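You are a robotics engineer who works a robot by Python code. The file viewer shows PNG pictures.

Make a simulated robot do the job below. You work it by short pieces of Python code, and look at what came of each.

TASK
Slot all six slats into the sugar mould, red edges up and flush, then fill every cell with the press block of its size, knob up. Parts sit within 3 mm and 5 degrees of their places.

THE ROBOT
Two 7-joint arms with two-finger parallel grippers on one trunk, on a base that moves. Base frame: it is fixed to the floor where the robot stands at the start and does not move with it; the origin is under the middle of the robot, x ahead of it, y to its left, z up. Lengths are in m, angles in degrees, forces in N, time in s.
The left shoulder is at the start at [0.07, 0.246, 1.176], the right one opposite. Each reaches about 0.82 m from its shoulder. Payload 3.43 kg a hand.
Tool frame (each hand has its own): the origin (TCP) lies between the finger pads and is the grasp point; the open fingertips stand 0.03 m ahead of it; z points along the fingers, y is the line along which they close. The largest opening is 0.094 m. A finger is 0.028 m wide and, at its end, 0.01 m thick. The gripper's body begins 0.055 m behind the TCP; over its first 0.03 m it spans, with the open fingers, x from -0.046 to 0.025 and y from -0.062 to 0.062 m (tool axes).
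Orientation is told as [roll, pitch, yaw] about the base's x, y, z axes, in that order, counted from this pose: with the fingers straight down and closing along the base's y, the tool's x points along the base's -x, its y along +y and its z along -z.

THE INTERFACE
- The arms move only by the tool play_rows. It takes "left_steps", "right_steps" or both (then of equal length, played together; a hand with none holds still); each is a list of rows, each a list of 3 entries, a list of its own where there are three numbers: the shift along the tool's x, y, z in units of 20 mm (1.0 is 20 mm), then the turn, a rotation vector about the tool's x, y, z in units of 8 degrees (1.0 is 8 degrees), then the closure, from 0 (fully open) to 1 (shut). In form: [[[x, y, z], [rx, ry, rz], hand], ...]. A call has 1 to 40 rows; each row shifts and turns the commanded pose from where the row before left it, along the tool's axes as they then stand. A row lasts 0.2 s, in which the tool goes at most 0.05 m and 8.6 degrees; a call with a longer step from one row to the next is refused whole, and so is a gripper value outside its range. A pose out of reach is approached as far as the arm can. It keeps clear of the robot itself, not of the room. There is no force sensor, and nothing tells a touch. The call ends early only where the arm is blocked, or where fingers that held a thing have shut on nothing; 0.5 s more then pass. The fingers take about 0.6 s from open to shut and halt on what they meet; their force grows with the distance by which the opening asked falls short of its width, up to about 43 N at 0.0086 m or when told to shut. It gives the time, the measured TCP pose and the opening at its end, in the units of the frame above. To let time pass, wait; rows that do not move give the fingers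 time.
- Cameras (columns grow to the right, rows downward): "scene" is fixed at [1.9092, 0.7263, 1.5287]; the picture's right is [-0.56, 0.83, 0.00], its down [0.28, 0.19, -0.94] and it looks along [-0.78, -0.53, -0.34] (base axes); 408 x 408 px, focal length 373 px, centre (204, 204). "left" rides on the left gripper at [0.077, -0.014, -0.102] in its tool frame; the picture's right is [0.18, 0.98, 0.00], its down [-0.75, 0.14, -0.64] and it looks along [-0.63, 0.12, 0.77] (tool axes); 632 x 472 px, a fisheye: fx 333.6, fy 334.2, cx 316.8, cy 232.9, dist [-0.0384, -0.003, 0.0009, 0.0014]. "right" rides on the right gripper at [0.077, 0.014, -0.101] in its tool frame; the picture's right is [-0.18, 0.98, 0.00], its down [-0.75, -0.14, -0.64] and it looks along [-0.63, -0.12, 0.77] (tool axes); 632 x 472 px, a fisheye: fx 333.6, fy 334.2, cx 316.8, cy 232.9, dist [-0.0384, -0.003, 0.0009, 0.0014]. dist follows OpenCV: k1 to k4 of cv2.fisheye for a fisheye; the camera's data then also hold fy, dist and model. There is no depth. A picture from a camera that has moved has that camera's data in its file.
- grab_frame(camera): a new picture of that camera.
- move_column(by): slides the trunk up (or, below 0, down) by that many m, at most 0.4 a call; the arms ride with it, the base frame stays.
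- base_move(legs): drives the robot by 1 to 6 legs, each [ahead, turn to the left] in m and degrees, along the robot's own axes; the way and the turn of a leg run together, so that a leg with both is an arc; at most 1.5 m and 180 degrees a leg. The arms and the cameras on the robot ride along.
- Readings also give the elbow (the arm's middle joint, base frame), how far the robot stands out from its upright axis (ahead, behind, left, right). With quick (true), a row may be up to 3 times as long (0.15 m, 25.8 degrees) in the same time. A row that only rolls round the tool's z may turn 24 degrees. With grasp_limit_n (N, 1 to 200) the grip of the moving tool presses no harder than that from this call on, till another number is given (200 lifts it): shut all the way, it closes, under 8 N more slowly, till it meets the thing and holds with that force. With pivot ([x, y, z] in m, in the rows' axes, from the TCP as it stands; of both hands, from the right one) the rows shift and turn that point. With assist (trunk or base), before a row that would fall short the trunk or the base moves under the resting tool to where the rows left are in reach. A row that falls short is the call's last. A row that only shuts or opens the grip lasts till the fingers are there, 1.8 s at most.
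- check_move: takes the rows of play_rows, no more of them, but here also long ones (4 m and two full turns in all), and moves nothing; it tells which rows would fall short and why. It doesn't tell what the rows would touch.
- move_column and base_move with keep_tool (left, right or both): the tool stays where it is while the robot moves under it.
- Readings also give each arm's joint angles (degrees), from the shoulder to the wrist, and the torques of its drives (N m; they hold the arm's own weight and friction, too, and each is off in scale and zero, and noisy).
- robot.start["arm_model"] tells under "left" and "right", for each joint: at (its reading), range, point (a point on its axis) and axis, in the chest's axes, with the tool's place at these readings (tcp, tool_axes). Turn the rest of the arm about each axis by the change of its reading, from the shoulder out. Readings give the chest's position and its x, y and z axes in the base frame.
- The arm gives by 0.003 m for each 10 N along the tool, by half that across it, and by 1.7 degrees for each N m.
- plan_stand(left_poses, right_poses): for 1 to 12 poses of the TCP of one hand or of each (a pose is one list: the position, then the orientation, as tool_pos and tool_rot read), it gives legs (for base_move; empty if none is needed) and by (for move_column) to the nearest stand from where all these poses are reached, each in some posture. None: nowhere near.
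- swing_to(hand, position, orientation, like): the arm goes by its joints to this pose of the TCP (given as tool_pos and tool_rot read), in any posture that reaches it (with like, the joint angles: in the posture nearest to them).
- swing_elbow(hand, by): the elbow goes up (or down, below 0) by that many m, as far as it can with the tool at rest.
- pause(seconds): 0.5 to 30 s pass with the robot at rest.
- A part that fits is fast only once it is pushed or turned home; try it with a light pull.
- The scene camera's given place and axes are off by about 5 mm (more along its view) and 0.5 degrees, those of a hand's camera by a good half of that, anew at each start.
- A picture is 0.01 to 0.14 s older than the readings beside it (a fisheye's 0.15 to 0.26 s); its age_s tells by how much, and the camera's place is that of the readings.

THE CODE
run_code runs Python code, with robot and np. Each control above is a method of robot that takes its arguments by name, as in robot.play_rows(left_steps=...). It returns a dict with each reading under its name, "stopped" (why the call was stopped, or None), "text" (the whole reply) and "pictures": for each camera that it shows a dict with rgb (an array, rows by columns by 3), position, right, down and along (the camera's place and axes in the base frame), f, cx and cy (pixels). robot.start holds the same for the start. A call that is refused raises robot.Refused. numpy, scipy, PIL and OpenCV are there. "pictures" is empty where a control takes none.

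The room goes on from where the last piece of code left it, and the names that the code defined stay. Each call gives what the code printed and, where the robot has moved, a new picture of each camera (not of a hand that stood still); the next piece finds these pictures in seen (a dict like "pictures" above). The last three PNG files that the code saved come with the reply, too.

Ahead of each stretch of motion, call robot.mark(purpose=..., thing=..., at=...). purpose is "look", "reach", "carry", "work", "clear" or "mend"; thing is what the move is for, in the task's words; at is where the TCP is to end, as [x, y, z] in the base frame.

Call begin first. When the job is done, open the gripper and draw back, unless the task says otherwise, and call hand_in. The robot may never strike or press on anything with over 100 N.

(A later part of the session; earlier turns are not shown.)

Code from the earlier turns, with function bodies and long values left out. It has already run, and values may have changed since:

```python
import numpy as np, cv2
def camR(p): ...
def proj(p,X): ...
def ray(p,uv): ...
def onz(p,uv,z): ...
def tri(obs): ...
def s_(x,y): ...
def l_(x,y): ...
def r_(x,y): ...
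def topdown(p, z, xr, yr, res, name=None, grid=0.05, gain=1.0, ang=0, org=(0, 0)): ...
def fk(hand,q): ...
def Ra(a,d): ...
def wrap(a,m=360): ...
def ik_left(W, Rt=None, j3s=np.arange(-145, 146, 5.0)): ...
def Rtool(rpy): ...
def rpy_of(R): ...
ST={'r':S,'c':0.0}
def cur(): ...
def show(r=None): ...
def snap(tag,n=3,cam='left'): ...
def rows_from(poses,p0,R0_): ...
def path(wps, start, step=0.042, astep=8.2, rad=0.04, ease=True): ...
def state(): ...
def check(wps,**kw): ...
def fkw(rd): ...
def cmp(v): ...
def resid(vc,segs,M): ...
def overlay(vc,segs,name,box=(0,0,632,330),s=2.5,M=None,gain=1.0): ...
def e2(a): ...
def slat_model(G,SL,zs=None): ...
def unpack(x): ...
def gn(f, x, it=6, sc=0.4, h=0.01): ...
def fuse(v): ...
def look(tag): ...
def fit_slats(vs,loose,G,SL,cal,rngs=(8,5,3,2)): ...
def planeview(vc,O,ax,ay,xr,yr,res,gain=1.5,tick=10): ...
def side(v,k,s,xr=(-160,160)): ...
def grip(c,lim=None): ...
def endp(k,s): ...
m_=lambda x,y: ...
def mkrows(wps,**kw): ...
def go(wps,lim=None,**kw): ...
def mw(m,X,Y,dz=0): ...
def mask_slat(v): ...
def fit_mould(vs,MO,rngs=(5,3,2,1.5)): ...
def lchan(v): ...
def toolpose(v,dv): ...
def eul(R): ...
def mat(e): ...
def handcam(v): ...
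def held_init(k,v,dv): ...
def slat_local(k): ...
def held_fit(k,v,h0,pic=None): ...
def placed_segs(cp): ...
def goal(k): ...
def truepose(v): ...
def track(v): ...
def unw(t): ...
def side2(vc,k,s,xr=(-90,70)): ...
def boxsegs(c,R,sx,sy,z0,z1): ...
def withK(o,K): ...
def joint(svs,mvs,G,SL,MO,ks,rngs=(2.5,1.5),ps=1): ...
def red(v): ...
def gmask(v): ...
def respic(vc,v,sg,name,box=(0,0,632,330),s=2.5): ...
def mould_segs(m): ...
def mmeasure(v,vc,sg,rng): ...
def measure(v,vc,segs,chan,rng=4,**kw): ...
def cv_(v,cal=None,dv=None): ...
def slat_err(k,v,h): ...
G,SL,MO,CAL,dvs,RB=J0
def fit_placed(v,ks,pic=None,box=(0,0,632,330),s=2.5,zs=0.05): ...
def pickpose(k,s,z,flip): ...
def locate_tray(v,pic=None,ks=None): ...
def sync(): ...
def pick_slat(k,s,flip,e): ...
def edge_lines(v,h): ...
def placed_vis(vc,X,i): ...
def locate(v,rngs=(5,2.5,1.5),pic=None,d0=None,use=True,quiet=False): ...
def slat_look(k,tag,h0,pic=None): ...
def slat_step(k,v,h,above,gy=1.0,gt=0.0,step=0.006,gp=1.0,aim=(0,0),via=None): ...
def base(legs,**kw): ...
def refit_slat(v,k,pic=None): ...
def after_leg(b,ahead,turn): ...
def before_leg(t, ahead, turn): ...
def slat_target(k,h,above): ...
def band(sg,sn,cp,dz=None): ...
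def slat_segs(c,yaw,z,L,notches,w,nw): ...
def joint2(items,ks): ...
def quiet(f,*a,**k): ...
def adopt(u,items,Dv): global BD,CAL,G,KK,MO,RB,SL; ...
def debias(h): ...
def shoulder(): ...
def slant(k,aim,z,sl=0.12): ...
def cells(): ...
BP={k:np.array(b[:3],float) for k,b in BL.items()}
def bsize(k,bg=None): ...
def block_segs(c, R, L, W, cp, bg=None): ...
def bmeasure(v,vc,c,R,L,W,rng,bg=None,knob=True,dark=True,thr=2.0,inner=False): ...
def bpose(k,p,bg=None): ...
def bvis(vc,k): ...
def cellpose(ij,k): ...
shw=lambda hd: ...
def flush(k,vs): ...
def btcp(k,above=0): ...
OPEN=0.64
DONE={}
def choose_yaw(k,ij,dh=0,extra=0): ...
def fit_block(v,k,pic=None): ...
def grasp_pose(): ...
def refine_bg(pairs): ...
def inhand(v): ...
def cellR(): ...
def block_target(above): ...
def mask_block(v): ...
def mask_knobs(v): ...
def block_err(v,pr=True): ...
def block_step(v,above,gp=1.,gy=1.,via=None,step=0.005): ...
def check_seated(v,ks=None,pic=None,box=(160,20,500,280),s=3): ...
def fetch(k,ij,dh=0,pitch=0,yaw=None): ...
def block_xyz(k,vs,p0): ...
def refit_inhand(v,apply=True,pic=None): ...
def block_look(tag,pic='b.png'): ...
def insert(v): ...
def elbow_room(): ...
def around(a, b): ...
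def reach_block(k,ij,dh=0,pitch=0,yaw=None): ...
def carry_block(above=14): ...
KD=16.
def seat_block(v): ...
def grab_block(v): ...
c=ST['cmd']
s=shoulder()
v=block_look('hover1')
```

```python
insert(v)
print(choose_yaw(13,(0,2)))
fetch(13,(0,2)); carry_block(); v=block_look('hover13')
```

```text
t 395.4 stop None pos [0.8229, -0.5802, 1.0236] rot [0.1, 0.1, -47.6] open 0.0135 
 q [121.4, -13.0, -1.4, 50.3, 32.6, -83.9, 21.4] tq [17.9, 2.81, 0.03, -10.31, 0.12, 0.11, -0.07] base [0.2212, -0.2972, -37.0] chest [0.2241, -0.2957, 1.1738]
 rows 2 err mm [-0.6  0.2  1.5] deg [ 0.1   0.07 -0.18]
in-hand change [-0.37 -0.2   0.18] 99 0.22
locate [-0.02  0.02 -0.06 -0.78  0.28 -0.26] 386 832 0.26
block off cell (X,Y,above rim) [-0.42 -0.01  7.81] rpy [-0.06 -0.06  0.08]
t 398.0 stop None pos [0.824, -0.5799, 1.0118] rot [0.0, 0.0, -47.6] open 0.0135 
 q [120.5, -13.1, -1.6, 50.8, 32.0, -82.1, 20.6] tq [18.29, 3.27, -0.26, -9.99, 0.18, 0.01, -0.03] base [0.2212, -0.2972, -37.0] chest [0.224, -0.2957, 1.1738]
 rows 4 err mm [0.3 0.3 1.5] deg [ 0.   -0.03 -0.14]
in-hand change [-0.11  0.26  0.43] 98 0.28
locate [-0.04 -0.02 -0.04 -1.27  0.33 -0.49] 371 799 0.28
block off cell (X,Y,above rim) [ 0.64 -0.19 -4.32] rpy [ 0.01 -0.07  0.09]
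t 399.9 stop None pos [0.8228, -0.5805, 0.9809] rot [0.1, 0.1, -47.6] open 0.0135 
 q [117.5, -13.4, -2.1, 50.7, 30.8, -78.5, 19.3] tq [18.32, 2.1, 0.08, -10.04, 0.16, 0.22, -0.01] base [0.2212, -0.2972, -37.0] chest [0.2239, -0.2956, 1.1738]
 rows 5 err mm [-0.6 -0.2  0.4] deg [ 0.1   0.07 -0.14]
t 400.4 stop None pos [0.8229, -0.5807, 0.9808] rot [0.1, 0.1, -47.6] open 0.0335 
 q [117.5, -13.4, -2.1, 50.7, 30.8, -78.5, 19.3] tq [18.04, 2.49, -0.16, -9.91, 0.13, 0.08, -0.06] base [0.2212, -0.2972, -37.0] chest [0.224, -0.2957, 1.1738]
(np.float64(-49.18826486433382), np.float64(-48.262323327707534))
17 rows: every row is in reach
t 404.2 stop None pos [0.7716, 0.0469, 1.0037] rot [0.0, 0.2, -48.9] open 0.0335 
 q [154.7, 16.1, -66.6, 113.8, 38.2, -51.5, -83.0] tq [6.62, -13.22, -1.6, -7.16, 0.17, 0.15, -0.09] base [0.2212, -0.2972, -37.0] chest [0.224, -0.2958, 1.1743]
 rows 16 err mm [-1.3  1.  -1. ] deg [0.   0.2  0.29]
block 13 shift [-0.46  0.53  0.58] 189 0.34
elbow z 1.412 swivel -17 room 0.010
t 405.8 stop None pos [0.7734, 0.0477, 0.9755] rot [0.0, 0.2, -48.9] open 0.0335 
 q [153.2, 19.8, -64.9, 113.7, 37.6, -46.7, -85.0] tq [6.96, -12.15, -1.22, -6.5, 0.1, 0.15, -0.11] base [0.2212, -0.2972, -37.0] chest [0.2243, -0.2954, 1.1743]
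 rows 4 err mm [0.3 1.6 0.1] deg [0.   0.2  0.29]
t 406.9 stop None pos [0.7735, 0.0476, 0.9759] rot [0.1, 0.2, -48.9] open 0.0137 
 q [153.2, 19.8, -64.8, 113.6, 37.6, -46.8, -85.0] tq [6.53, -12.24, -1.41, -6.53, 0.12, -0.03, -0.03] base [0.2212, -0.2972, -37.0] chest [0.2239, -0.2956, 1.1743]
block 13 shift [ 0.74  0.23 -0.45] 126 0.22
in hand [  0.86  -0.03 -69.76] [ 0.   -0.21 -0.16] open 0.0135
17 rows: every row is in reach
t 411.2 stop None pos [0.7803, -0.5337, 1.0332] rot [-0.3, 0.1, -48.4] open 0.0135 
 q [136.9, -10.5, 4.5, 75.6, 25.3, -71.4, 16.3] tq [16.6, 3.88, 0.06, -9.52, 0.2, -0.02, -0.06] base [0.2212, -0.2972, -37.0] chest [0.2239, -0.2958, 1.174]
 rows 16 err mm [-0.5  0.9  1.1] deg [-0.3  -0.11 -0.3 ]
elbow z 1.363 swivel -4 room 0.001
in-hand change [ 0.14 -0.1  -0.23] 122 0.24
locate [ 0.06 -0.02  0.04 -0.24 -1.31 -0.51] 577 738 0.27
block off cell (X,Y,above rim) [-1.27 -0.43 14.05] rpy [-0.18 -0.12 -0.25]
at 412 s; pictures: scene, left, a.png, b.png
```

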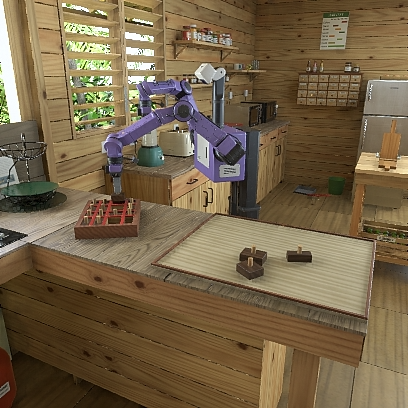

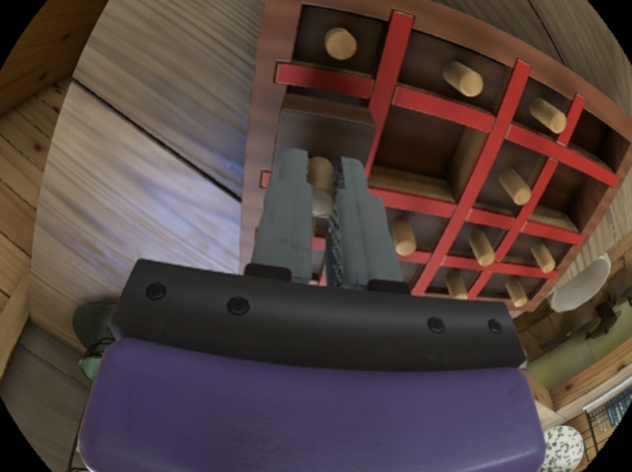

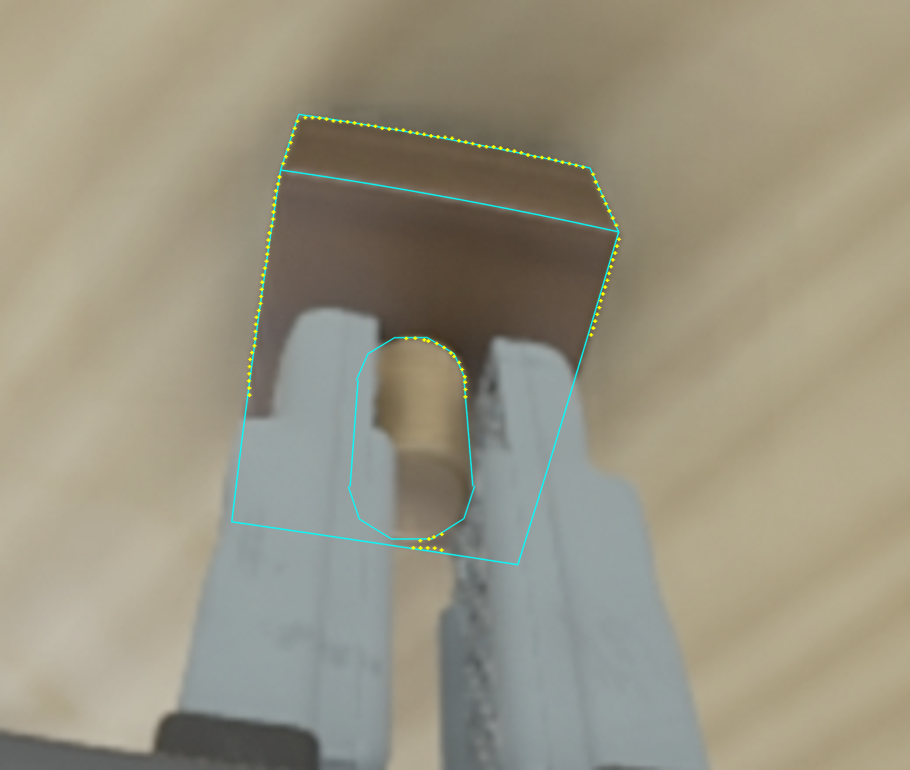

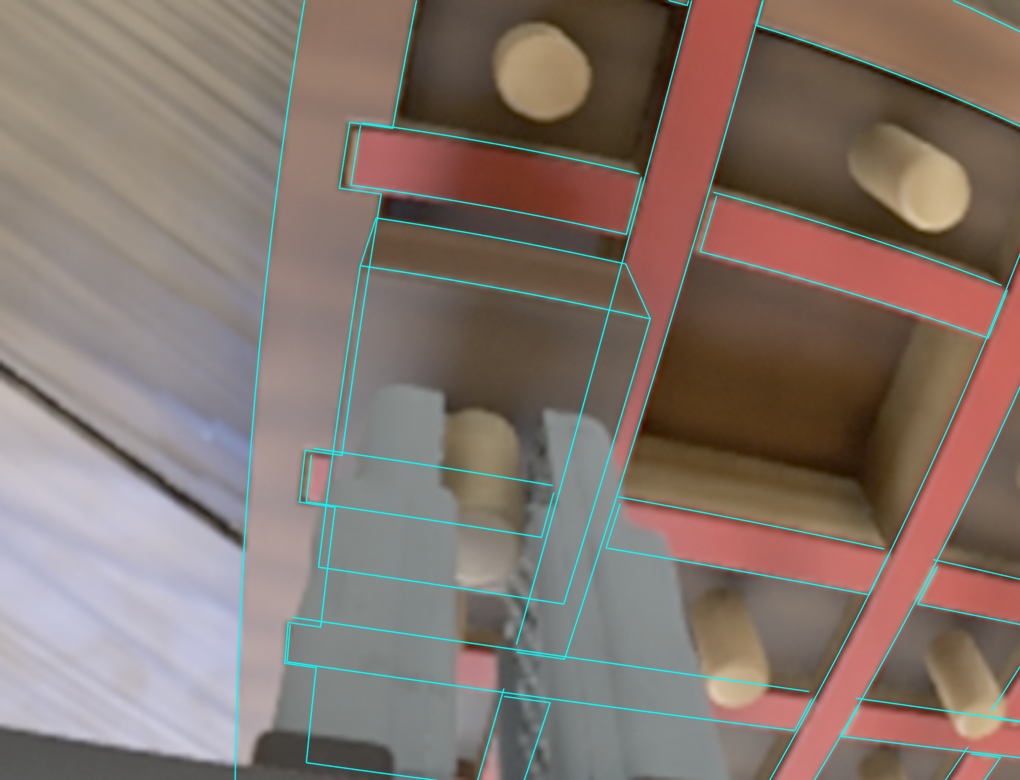

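```python
insert(v)
print(choose_yaw(16,(3,2)))
fetch(16,(3,2)); carry_block(); v=block_look('hover16')
```

```text
t 413.2 stop None pos [0.7797, -0.5338, 1.0131] rot [-0.2, 0.1, -47.9] open 0.0135 
 q [135.3, -10.8, 4.1, 76.3, 24.6, -68.5, 15.5] tq [17.05, 3.24, 0.04, -9.37, 0.17, 0.13, -0.16] base [0.2212, -0.2972, -37.0] chest [0.2241, -0.2957, 1.174]
 rows 5 err mm [-1.6 -0.  -1. ] deg [-0.2  -0.11  0.08]
in-hand change [0.99 0.55 0.07] 114 0.2
locate [-0.    0.01  0.04  0.45 -0.14 -0.03] 550 681 0.28
block off cell (X,Y,above rim) [-0.37  0.58 -4.53] rpy [-0.23 -0.09  0.25]
t 415.0 stop None pos [0.7807, -0.5349, 0.985] rot [-0.3, 0.2, -48.0] open 0.0135 
 q [132.1, -11.2, 3.8, 76.5, 23.5, -64.5, 14.1] tq [17.03, 2.85, -0.14, -8.75, 0.09, 0.14, -0.08] base [0.2212, -0.2972, -37.0] chest [0.2241, -0.2957, 1.174]
 rows 5 err mm [-0.8 -1.   0.6] deg [-0.3  -0.01 -0.02]
t 415.6 stop None pos [0.7807, -0.535, 0.985] rot [-0.2, 0.2, -48.0] open 0.0336 
 q [132.1, -11.2, 3.8, 76.5, 23.5, -64.5, 14.1] tq [16.16, 3.15, 0.62, -8.94, 0.2, 0.08, -0.04] base [0.2212, -0.2972, -37.0] chest [0.224, -0.2957, 1.174]
(np.float64(8.728292396665879), np.float64(-48.262323327707534))
19 rows: every row is in reach
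t 420.0 stop None pos [0.8453, 0.2068, 1.0035] rot [-0.1, 0.0, 8.9] open 0.0336 
 q [152.3, 45.2, -72.9, 70.6, 37.1, -71.6, -20.5] tq [5.28, -20.86, -1.3, -8.73, 0.06, 0.06, -0.15] base [0.2213, -0.2972, -37.0] chest [0.2242, -0.296, 1.1736]
 rows 19 err mm [-2.3  1.2 -1.2] deg [-0.1   0.    0.17]
block 16 shift [-0.28 -0.7   0.2 ] 212 0.26
elbow z 1.334 swivel -16 room 0.006
t 421.8 stop None pos [0.8478, 0.2056, 0.9749] rot [-0.1, -0.1, 8.9] open 0.0336 
 q [150.1, 47.7, -70.4, 70.7, 36.1, -67.7, -21.6] tq [5.09, -20.35, -1.1, -9.1, 0.18, 0.02, -0.05] base [0.2213, -0.2972, -37.0] chest [0.2242, -0.2955, 1.1736]
 rows 4 err mm [-1.   1.5 -0.6] deg [-0.1  -0.1   0.17]
t 423.2 stop None pos [0.8478, 0.2056, 0.9744] rot [-0.1, -0.1, 8.9] open 0.0141 
 q [150.1, 47.7, -70.4, 70.6, 36.0, -67.7, -21.6] tq [4.82, -21.29, -1.21, -8.89, 0.11, 0.16, -0.03] base [0.2212, -0.2972, -37.0] chest [0.2242, -0.2954, 1.1736]
block 16 shift [-0.97 -0.03 -0.13] 160 0.12
in hand [ -0.92  -0.26 -68.11] [ 0.03  0.   89.94] open 0.0141
18 rows: every row is in reach
t 427.7 stop None pos [0.9466, -0.3867, 1.0306] rot [0.0, 0.0, -48.3] open 0.0141 
 q [124.5, 1.1, -21.1, 58.2, 41.3, -81.7, -7.5] tq [19.11, -1.76, -1.46, -9.84, 0.11, 0.13, -0.16] base [0.2212, -0.2972, -37.0] chest [0.225, -0.2956, 1.173]
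 rows 17 err mm [-1.   1.1  0.1] deg [ 0.    0.03 -0.1 ]
elbow z 1.314 swivel -17 room 0.005
in-hand change [-0.    0.35 -0.16] 209 0.16
locate [-0.08 -0.1  -0.12 -0.45 -0.56 -0.57] 356 858 0.19
block off cell (X,Y,above rim) [-1.07  1.15 13.37] rpy [-0.08 -0.07 -0.14]
at 428 s; pictures: scene, left, a.png, b.png
```

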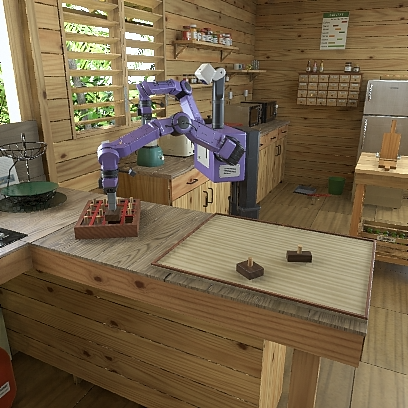

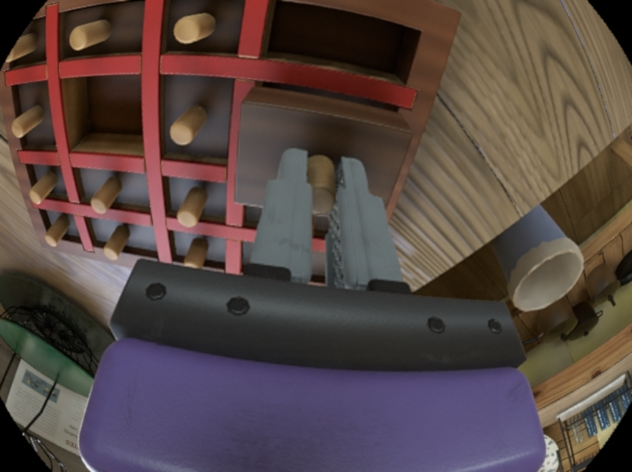

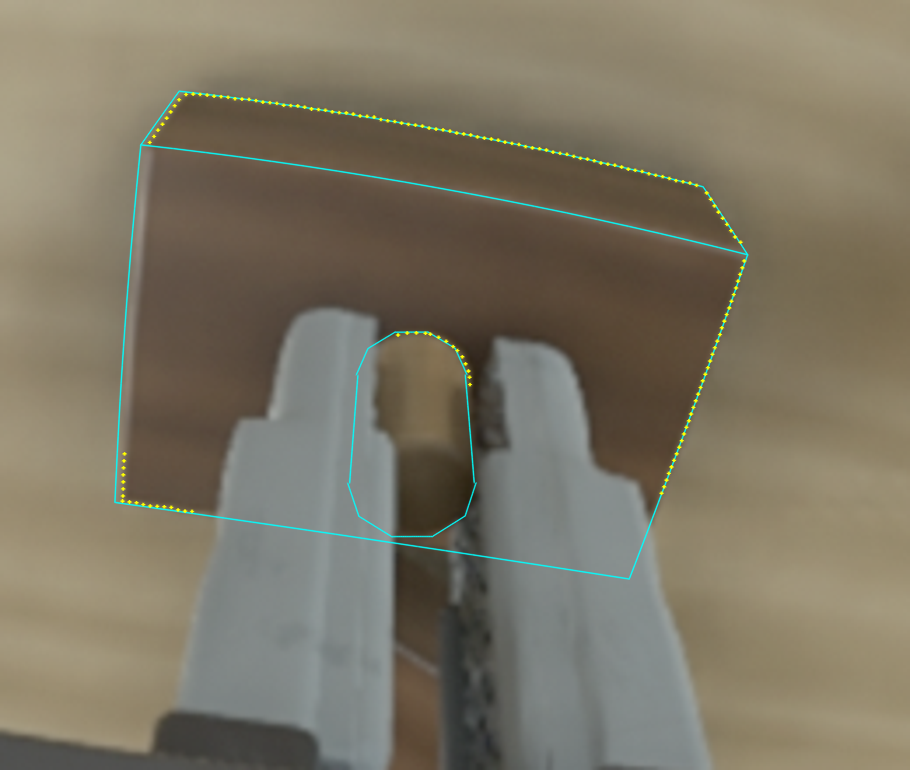

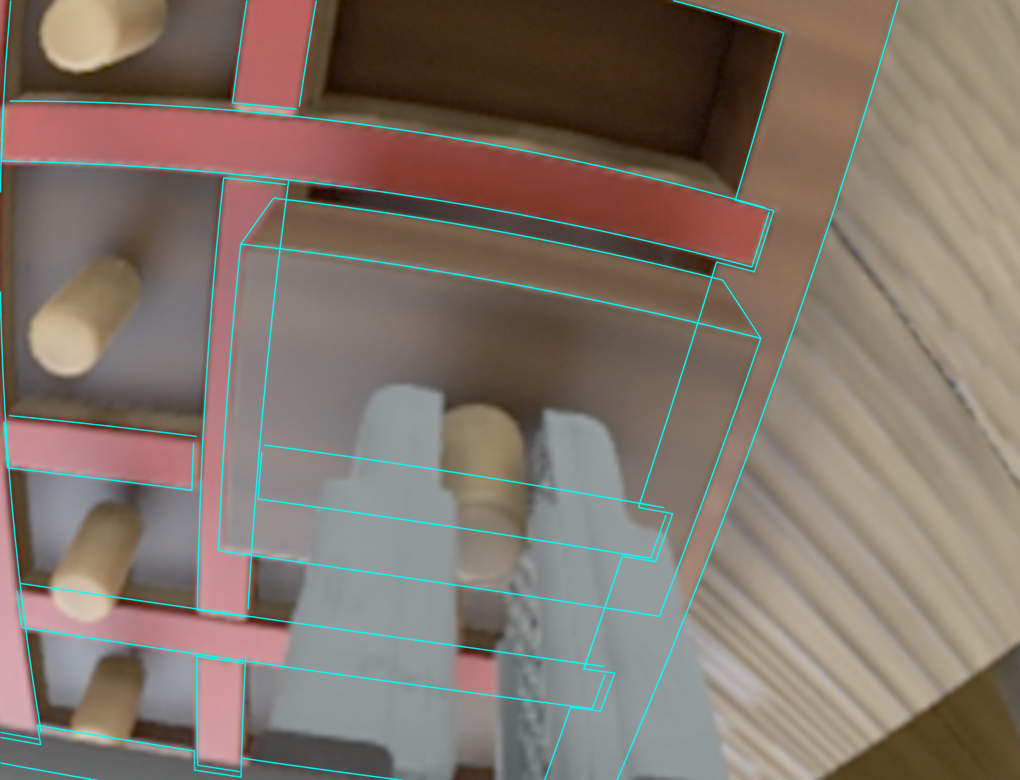

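```python
insert(v)
print(choose_yaw(12,(3,3)))
fetch(12,(3,3)); carry_block(); v=block_look('hover12')
```

```text
t 429.5 stop None pos [0.9488, -0.3874, 1.0123] rot [0.0, 0.1, -48.2] open 0.0141 
 q [122.5, 1.4, -20.9, 57.7, 40.8, -79.7, -8.2] tq [18.31, -1.61, -1.44, -9.76, 0.14, 0.11, -0.07] base [0.2212, -0.2972, -37.0] chest [0.2251, -0.2961, 1.1729]
 rows 5 err mm [ 0.1  0.5 -0.8] deg [ 0.    0.13 -0.07]
in-hand change [-0.67  0.39  0.09] 202 0.27
locate [-0.05 -0.06 -0.13 -0.5  -0.23 -0.28] 310 787 0.21
block off cell (X,Y,above rim) [ 0.15 -0.27 -4.4 ] rpy [-0.06 -0.07 -0.1 ]
t 431.3 stop None pos [0.9482, -0.3879, 0.9832] rot [0.0, 0.1, -48.2] open 0.0141 
 q [119.8, 1.5, -20.4, 58.1, 40.0, -76.0, -9.9] tq [18.23, -1.62, -1.3, -10.23, 0.18, 0.17, -0.04] base [0.2213, -0.2972, -37.0] chest [0.2243, -0.2965, 1.1745]
 rows 5 err mm [-0.4 -0.  -0.1] deg [ 0.    0.13 -0.07]
t 431.8 stop None pos [0.9464, -0.3877, 0.9838] rot [0.0, 0.1, -48.2] open 0.0339 
 q [119.9, 1.4, -20.4, 58.5, 40.0, -75.7, -10.0] tq [18.45, -1.82, -1.51, -9.51, 0.17, -0.01, 0.01] base [0.2212, -0.2972, -37.0] chest [0.2239, -0.2964, 1.1745]
(np.float64(-58.664954338470864), np.float64(-138.26232332770752))
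19 rows: every row is in reach
t 436.2 stop None pos [0.7579, 0.3369, 1.0044] rot [0.0, 0.1, -58.9] open 0.0339 
 q [151.1, 59.8, -96.7, 55.4, 61.2, -84.4, -105.0] tq [1.18, -23.35, -3.23, -8.11, 0.09, 0.11, -0.13] base [0.2213, -0.2972, -37.1] chest [0.2241, -0.2967, 1.1749]
 rows 19 err mm [ 2.2  1.6 -0.3] deg [ 0.    0.1  -0.24]
block 12 shift [0.02 0.21 0.58] 207 0.42
elbow z 1.279 swivel -36 room 0.022
t 437.8 stop None pos [0.7534, 0.3344, 0.9745] rot [-0.1, 0.2, -58.8] open 0.0339 
 q [149.2, 61.4, -93.5, 57.4, 59.5, -79.4, -107.4] tq [1.34, -21.79, -2.92, -8.34, 0.11, 0.14, -0.12] base [0.2213, -0.2972, -37.0] chest [0.2241, -0.2961, 1.1749]
 rows 4 err mm [-1.3 -0.   0.7] deg [-0.1   0.2  -0.14]
t 439.1 stop None pos [0.7533, 0.3342, 0.9748] rot [-0.1, 0.2, -58.8] open 0.0137 
 q [149.3, 61.4, -93.5, 57.3, 59.4, -79.4, -107.3] tq [1.55, -21.97, -2.74, -8.22, 0.1, 0.08, -0.05] base [0.2213, -0.2972, -37.0] chest [0.224, -0.2963, 1.1749]
block 12 shift [-3.18 -0.79 -0.34] 125 0.31
in hand [ -0.87   0.19 -68.22] [-0.   -0.19  0.39] open 0.0136
20 rows: every row is in reach
t 444.0 stop None pos [0.9034, -0.3423, 1.0315] rot [0.1, 0.2, -138.8] open 0.0136 
 q [130.3, -11.8, -36.1, 79.8, 59.4, -76.7, -115.8] tq [17.06, -2.49, -4.5, -7.79, 0.21, 0.14, -0.1] base [0.2212, -0.2972, -37.0] chest [0.2243, -0.2947, 1.1728]
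 rows 19 err mm [-2.6  0.9  0.9] deg [ 0.1   0.01 -0.15]
elbow z 1.341 swivel -34 room 0.030
in-hand change [-0.09 -0.55 -0.16] 116 0.26
locate [-0.12 -0.19  0.07 -0.62 -0.12 -1.2 ] 333 341 0.26
block off cell (X,Y,above rim) [-1.88  1.67 13.86] rpy [ 0.32 -0.04  0.04]
at 444 s; pictures: scene, left, a.png, b.png
```

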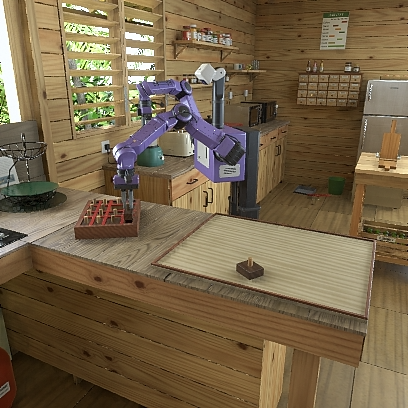

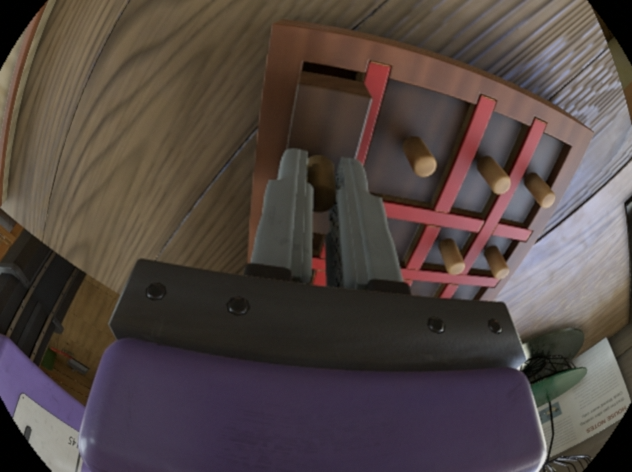

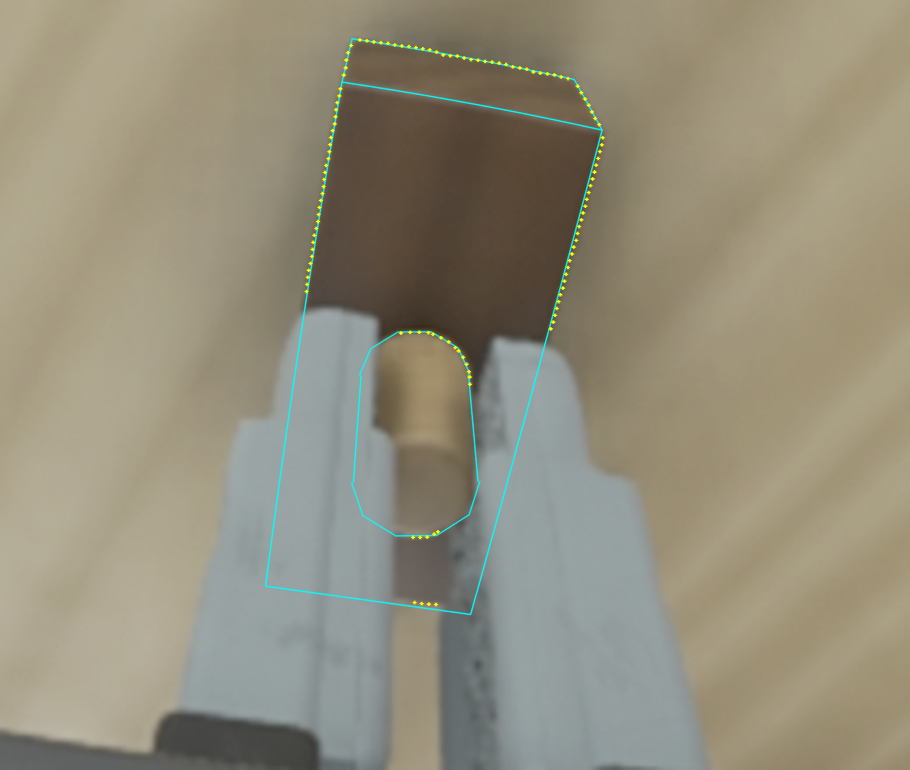

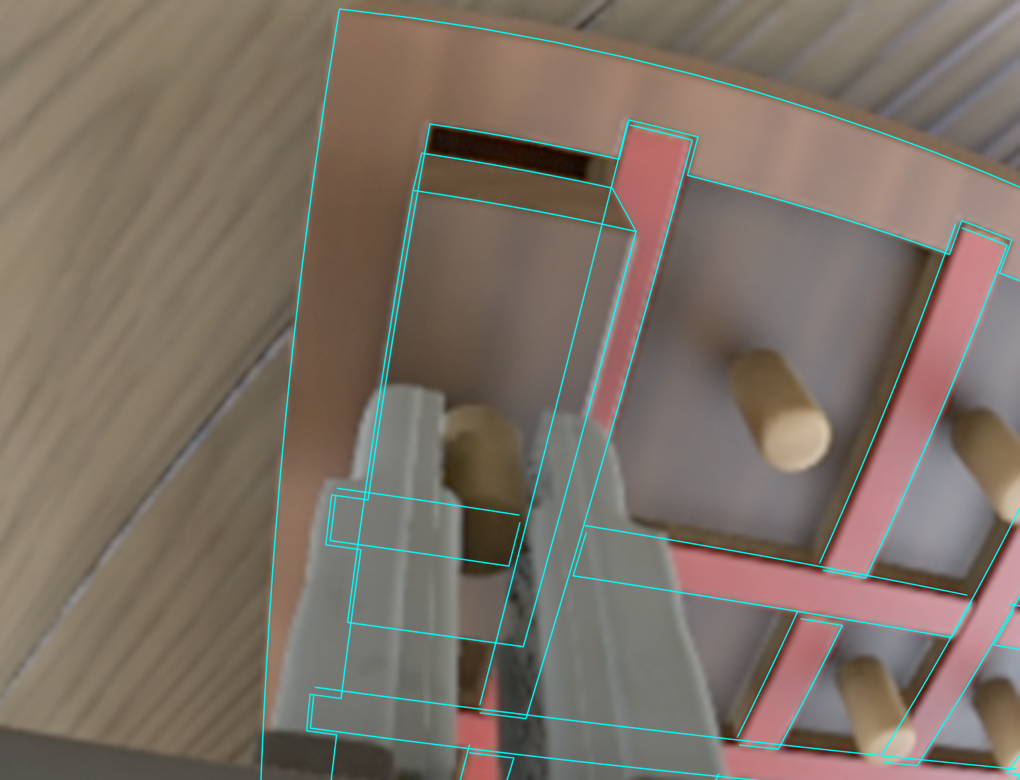

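```python
insert(v)
print(KD)
```

```text
t 445.8 stop None pos [0.907, -0.3426, 1.0124] rot [0.1, 0.2, -138.7] open 0.0136 
 q [128.3, -11.2, -35.5, 79.3, 59.1, -74.5, -116.6] tq [16.33, -1.11, -4.21, -8.26, 0.14, 0.12, -0.06] base [0.2213, -0.2972, -37.0] chest [0.2244, -0.2951, 1.1728]
 rows 5 err mm [-0.7  0.6 -0.3] deg [ 0.1   0.01 -0.03]
in-hand change [-0.91 -0.55 -0.11] 110 0.24
locate [-0.17 -0.25  0.19 -1.96 -0.54 -0.66] 317 306 0.24
block off cell (X,Y,above rim) [-0.78 -0.98 -4.47] rpy [0.48 0.06 0.2 ]
t 447.6 stop None pos [0.9065, -0.3419, 0.9843] rot [0.0, 0.2, -138.8] open 0.0136 
 q [125.7, -10.5, -34.5, 80.0, 58.7, -70.3, -118.8] tq [16.69, -0.93, -4.36, -6.81, 0.11, 0.15, -0.13] base [0.2213, -0.2972, -37.0] chest [0.2245, -0.2952, 1.1728]
 rows 5 err mm [-1.2  0.8  1.3] deg [ 0.    0.01 -0.13]
t 448.1 stop None pos [0.9066, -0.342, 0.9841] rot [0.0, 0.2, -138.8] open 0.0336 
 q [125.6, -10.5, -34.5, 79.9, 58.7, -70.4, -118.7] tq [16.11, -0.72, -4.48, -7.78, 0.08, 0.03, -0.08] base [0.2213, -0.2972, -37.0] chest [0.2243, -0.2952, 1.1728]
16.0
at 448 s; pictures: scene, left, b.png
```

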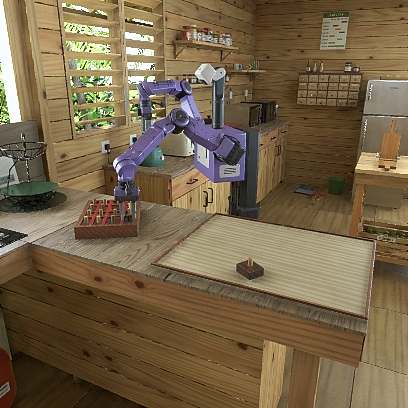

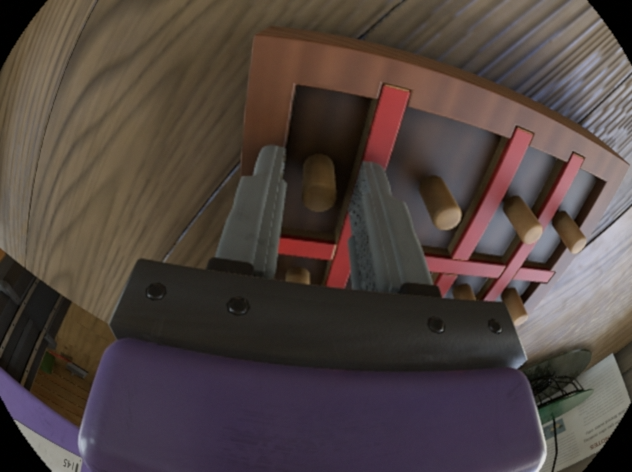

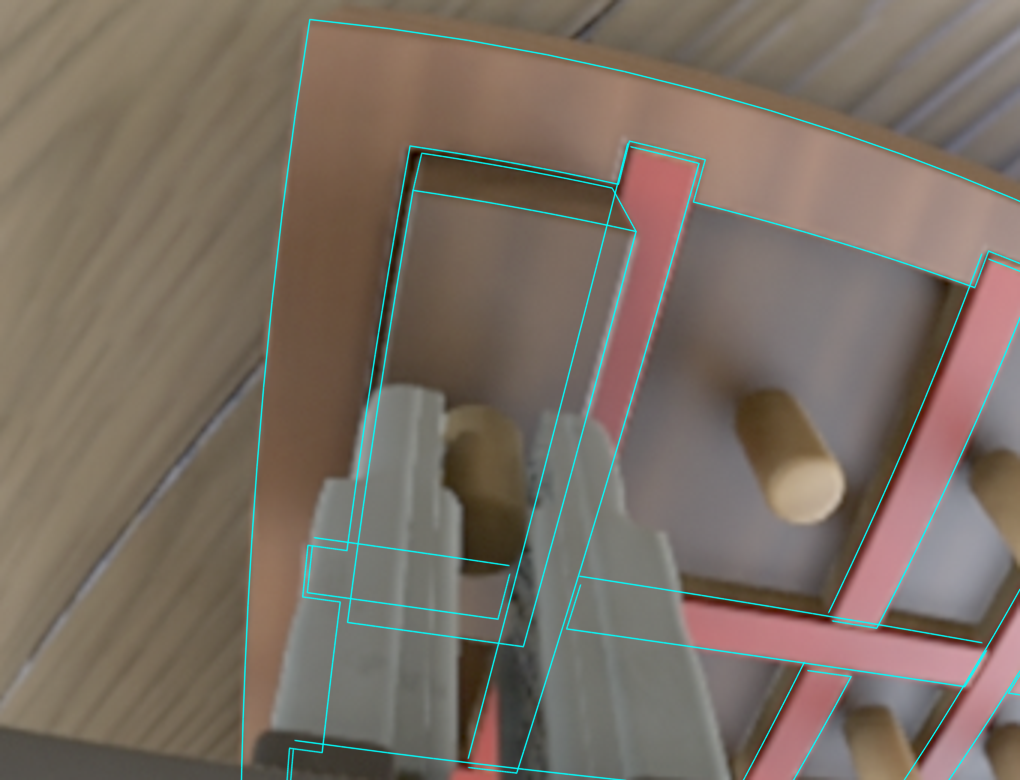

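```python
job0=ST['job']
k=15; ij=(1,2); c=ST['cmd']
X,Y,a=cellpose(ij,k); tr=wrap(MO['yaw']+a-BP[k][2],180); print(X,Y,a,tr, btcp(k))
for y in (37,22):
  for pitch in (0,-4,-7,-10):
    ST['job']=dict(k=k,ij=ij,y=y,py=y+tr,pitch=pitch)
    t=grasp_pose(); t0=t.copy(); t[2]+=0.030; t1=t.copy(); t1[2]=max(1.035,t[2]+0.02); a_=[c[0],c[1],max(c[2],1.035),c[3],c[4],c[5],ST['c']]
    t2=t.copy(); t2[2]=1.068
    w=[a_]+around(a_,list(t1)+[OPEN])+[list(t1)+[OPEN],list(t)+[OPEN],list(t0)+[OPEN],list(t2)+[OPEN]]
    print(y,pitch,t0.round(4),end=' '); 
    try: check(w,rad=0.028,step=0.047)
    except Exception as e: print(e)
ST['job']=job0
```

```text
-47.49179858580573 24.373914210196432 0 -25.815854282711598 0.9746705847212274
37 0 [ 0.9355  0.2391  0.9747  0.      0.     37.    ] 26 rows: left hand would fall short: row 23, 26 (row 23: the arm is stretched; short by 0.019 m and 4.0 degrees; no clear posture reaches the last pose from here; it does with the tool turned by [30.0, -4.0, 0.0] degrees about the base axes; with assist the robot looks for a place from which the rows are in reach)
37 -4 [ 0.9343  0.2382  0.9746  0.     -4.     37.    ] 26 rows: every row is in reach
37 -7 [ 0.9334  0.2375  0.9745  0.     -7.     37.    ] 26 rows: every row is in reach
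37 -10 [  0.9325   0.2368   0.9743   0.     -10.      37.    ] 26 rows: every row is in reach
22 0 [ 0.9354  0.2391  0.9747  0.      0.     22.    ] 24 rows: left hand would fall short: row 21, 23 (row 21: the arm is stretched; short by 0.016 m and 3.0 degrees; no clear posture reaches the last pose from here; it does with the tool turned by [28.0, -12.0, 0.0] degrees about the base axes; with assist the robot looks for a place from which the rows are in reach)
22 -4 [ 0.934   0.2385  0.9746  0.     -4.     22.    ] 24 rows: every row is in reach
22 -7 [ 0.933   0.238   0.9745  0.     -7.     22.    ] 25 rows: every row is in reach
22 -10 [  0.9319   0.2376   0.9743   0.     -10.      22.    ] 25 rows: every row is in reach
at 448 s; pictures: scene
```

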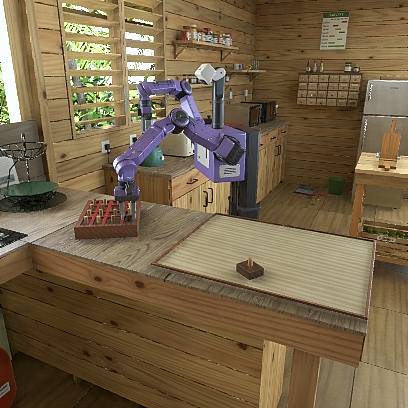

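```python
fetch(15,(1,2),pitch=-10,yaw=(22,22+tr)); carry_block(); v=block_look('hover15')
```

```text
23 rows: every row is in reach
t 453.1 stop None pos [0.9297, 0.2378, 1.0056] rot [0.0, -9.9, 22.0] open 0.0336 
 q [124.8, 53.0, -73.2, 46.0, 70.5, -79.6, -9.3] tq [7.81, -15.01, -3.65, -7.5, 0.25, 0.28, -0.09] base [0.2213, -0.2972, -37.0] chest [0.2251, -0.2966, 1.1752]
 rows 22 err mm [-2.2  0.2  1.3] deg [0.  0.1 0. ]
block 15 shift [ 0.64 -1.05 -0.22] 238 0.15
elbow z 1.255 swivel -39 room 0.021
t 454.8 stop None pos [0.9332, 0.2376, 0.974] rot [0.0, -9.9, 21.8] open 0.0336 
 q [118.6, 54.5, -69.5, 45.0, 72.8, -77.1, -10.7] tq [6.85, -11.85, -3.25, -7.69, 0.2, 0.19, -0.07] base [0.2213, -0.2972, -37.0] chest [0.2252, -0.2961, 1.1748]
 rows 4 err mm [-0.   1.1  0.4] deg [ 0.   0.1 -0.2]
t 456.1 stop None pos [0.9335, 0.2377, 0.9742] rot [0.0, -9.9, 21.8] open 0.0141 
 q [118.6, 54.7, -69.4, 44.6, 72.7, -77.3, -10.5] tq [7.61, -12.1, -3.22, -7.82, 0.24, 0.28, -0.07] base [0.2213, -0.2972, -37.0] chest [0.2251, -0.2962, 1.1748]
block 15 shift [-0.29  0.3  -0.14] 191 0.18
in hand [ -9.18   0.41 -67.4 ] [ 7.06  6.93 45.72] open 0.0141
20 rows: every row is in reach
t 461.6 stop None pos [0.831, -0.4859, 1.0292] rot [-0.2, -9.6, -3.7] open 0.0141 
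 q [140.2, -11.2, -3.3, 83.3, 21.7, -57.5, 50.3] tq [15.75, 2.16, -1.1, -9.59, 0.2, 0.13, -0.01] base [0.2213, -0.2972, -37.0] chest [0.2241, -0.2953, 1.1726]
 rows 19 err mm [-1.5  1.3 -1.1] deg [-0.2   0.28 -0.15]
elbow z 1.373 swivel -10 room 0.003
in-hand change [-0.17 -0.13  0.21] 187 0.19
locate [ 0.04 -0.16  0.   -0.08 -0.55 -0.91] 589 629 0.32
block off cell (X,Y,above rim) [-2.13  1.27 12.32] rpy [ 0.1   0.07 -0.12]
at 462 s; pictures: scene, left, a.png, b.png
```

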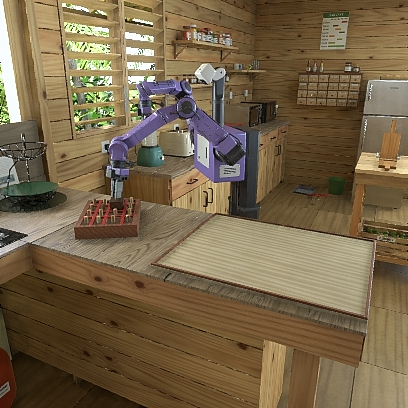

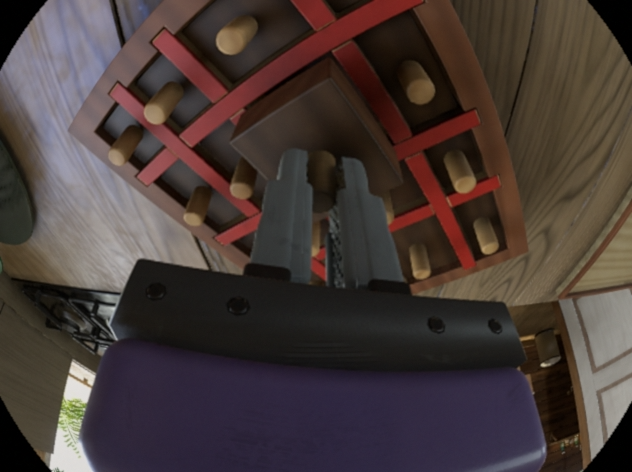

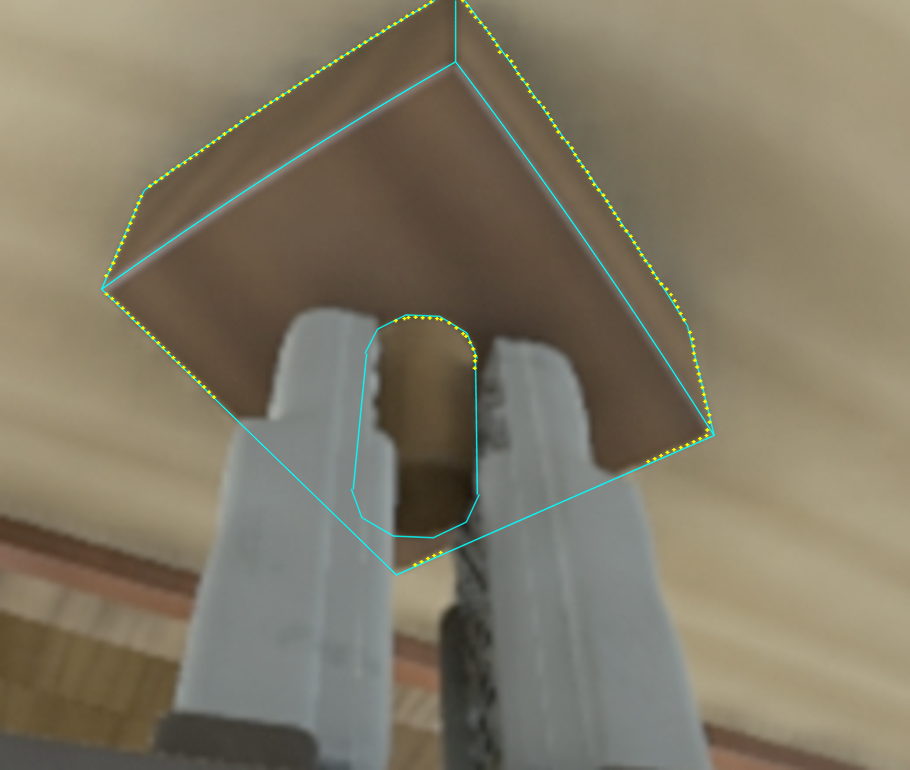

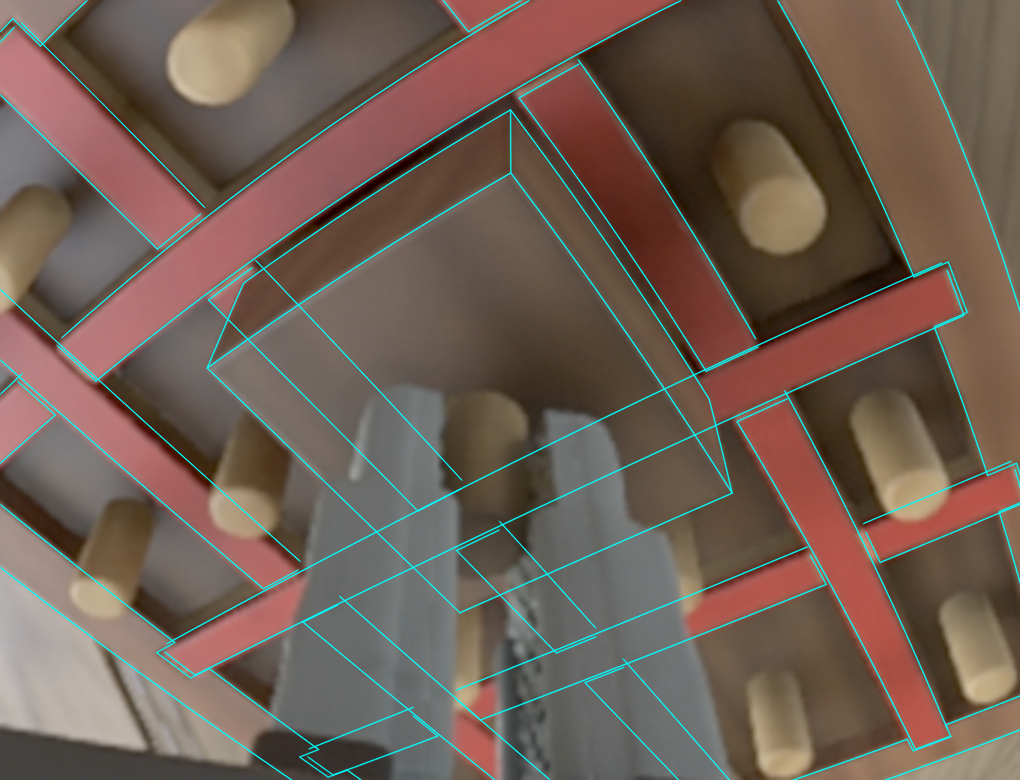

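```python
insert(v)
c=ST['cmd']
robot.mark(purpose='clear',thing='filled sugar mould',at=[0.805,-0.435,1.14])
w=[[c[0],c[1],1.04,c[3],c[4],c[5],OPEN],[0.805,-0.435,1.14,0,0,-30,0]]
assert 'every row' in check(w,rad=0.025,step=0.035)['text']
go(w,rad=0.025,step=0.035)
v=look('final'); mask_knobs(v); locate(v); check_seated(v,pic='c.png',box=(100,0,532,300),s=3)
```

```text
t 463.4 stop None pos [0.8323, -0.4871, 1.0149] rot [-0.1, -9.6, -3.7] open 0.0141 
 q [138.3, -11.3, -3.6, 83.1, 21.3, -55.7, 49.7] tq [16.16, 2.18, -1.13, -9.0, 0.06, 0.21, -0.13] base [0.2213, -0.2972, -37.0] chest [0.2239, -0.2962, 1.1739]
 rows 5 err mm [-1.9 -0.2  0.9] deg [-0.1   0.28 -0.21]
in-hand change [-0.24 -0.54  0.23] 185 0.2
locate [ 0.05 -0.12  0.01 -0.29  0.11 -0.85] 578 587 0.32
block off cell (X,Y,above rim) [-0.43  0.44 -2.19] rpy [ 0.09  0.08 -0.14]
Traceback (most recent call last):
  File "code113", line 1, in <module>
    insert(v)
    ~~~~~~^^^
  File "code94", line 9, in insert
    assert d[2]<-2.2 and np.abs(rp).max()<1.2 and np.abs(mat([0,0,MO['yaw']]).T@d)[:2].max()<1.6
           ^^^^^^^^^^^^^^^^^^^^^^^^^^^^^^^^^^^^^^^^^^^^^^^^^^^^^^^^^^^^^^^^^^^^^^^^^^^^^^^^^^^^^
AssertionError
at 464 s; pictures: scene, left, b.png
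```

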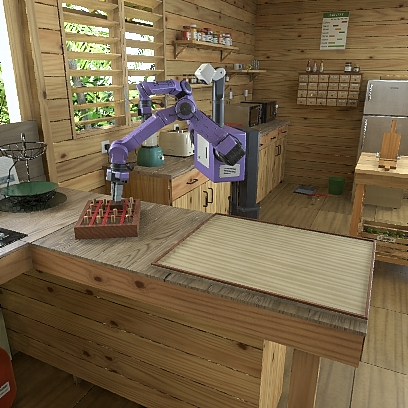

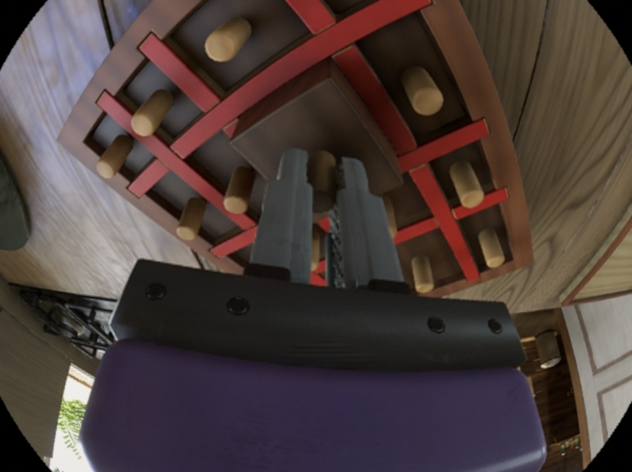

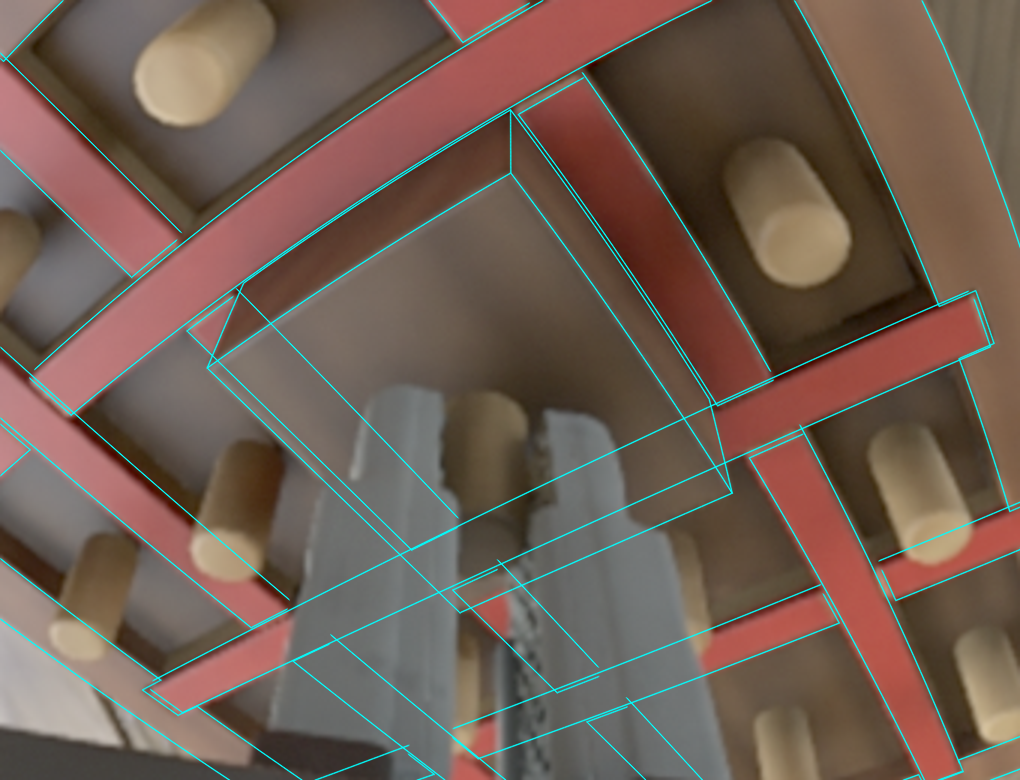

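```python
v=ST['v']
block_step(v,-34.2,gp=0.4,gy=0,step=0.008)
assert abs(state()[2]-ST['cmd'][2])<0.003
robot.mark(purpose='clear',thing='press block in its cell',at=[0.805,-0.435,1.14])
grip(OPEN); DONE[15]=cellpose((1,2),15)
c=ST['cmd']
w=[[c[0],c[1],1.04,c[3],c[4],c[5],OPEN],[0.805,-0.435,1.14,0,0,-30,0]]
assert 'every row' in check(w,rad=0.025,step=0.035)['text']
go(w,rad=0.025,step=0.035)
v=look('final'); mask_knobs(v); locate(v); check_seated(v,pic='c.png',box=(100,0,532,300),s=3)
```

```text
t 465.4 stop None pos [0.8333, -0.4862, 0.9825] rot [-0.1, -9.6, -3.7] open 0.0141 
 q [134.9, -11.6, -3.9, 83.6, 20.3, -51.1, 48.4] tq [16.8, 1.55, -0.88, -8.24, 0.09, 0.17, -0.02] base [0.2213, -0.2972, -37.0] chest [0.2238, -0.2962, 1.1739]
 rows 6 err mm [-1.2  0.7  0.5] deg [-0.1   0.28 -0.21]
t 466.0 stop None pos [0.8333, -0.4863, 0.9824] rot [-0.1, -9.7, -3.7] open 0.0338 
 q [134.9, -11.6, -3.9, 83.5, 20.3, -51.1, 48.4] tq [15.88, 2.18, -1.03, -8.95, 0.15, 0.14, -0.09] base [0.2213, -0.2972, -37.0] chest [0.2237, -0.2961, 1.1739]
7 rows: every row is in reach
t 468.0 stop None pos [0.8053, -0.4348, 1.1409] rot [-0.2, 0.3, -30.0] open 0.0943 
 q [154.0, 1.5, 2.4, 84.5, 21.4, -82.7, 33.2] tq [13.31, 0.31, 1.66, -10.21, 0.24, -0.04, -0.05] base [0.2213, -0.2972, -37.0] chest [0.224, -0.2963, 1.1739]
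 rows 7 err mm [0.3 0.2 0.9] deg [-0.2  0.3  0. ]
locate [-0.   -0.07 -0.04 -1.3   0.83 -0.3 ] 451 635 0.22
seated 5 [-0.44 -0.33 -1.13] 30
seated 2 [-0.37  0.11  0.21] 32
seated 8 [-0.43 -0.39  0.45] 31
seated 11 [-0.54 -0.41 -0.79] 31
seated 6 [ 0.16  0.1  -0.73] 27
seated 10 [ 0.26  0.29 -1.09] 29
seated 7 [-0.54 -0.12 -1.1 ] 28
seated 3 [0. 0. 0.] 0
seated 9 [ 0.56 -0.14 -1.02] 29
seated 4 [ 0.13 -0.06 -0.54] 34
seated 14 [-0.28 -0.18 -2.31] 31
seated 1 [0. 0. 0.] 0
seated 13 [-0.17 -0.26 -1.03] 32
seated 16 [-0.49 -0.68  0.38] 18
seated 12 [ 0.01  0.45 -1.46] 28
seated 15 [ 0.92  0.04 -2.11] 32
at 468 s; pictures: scene, left, c.png
```

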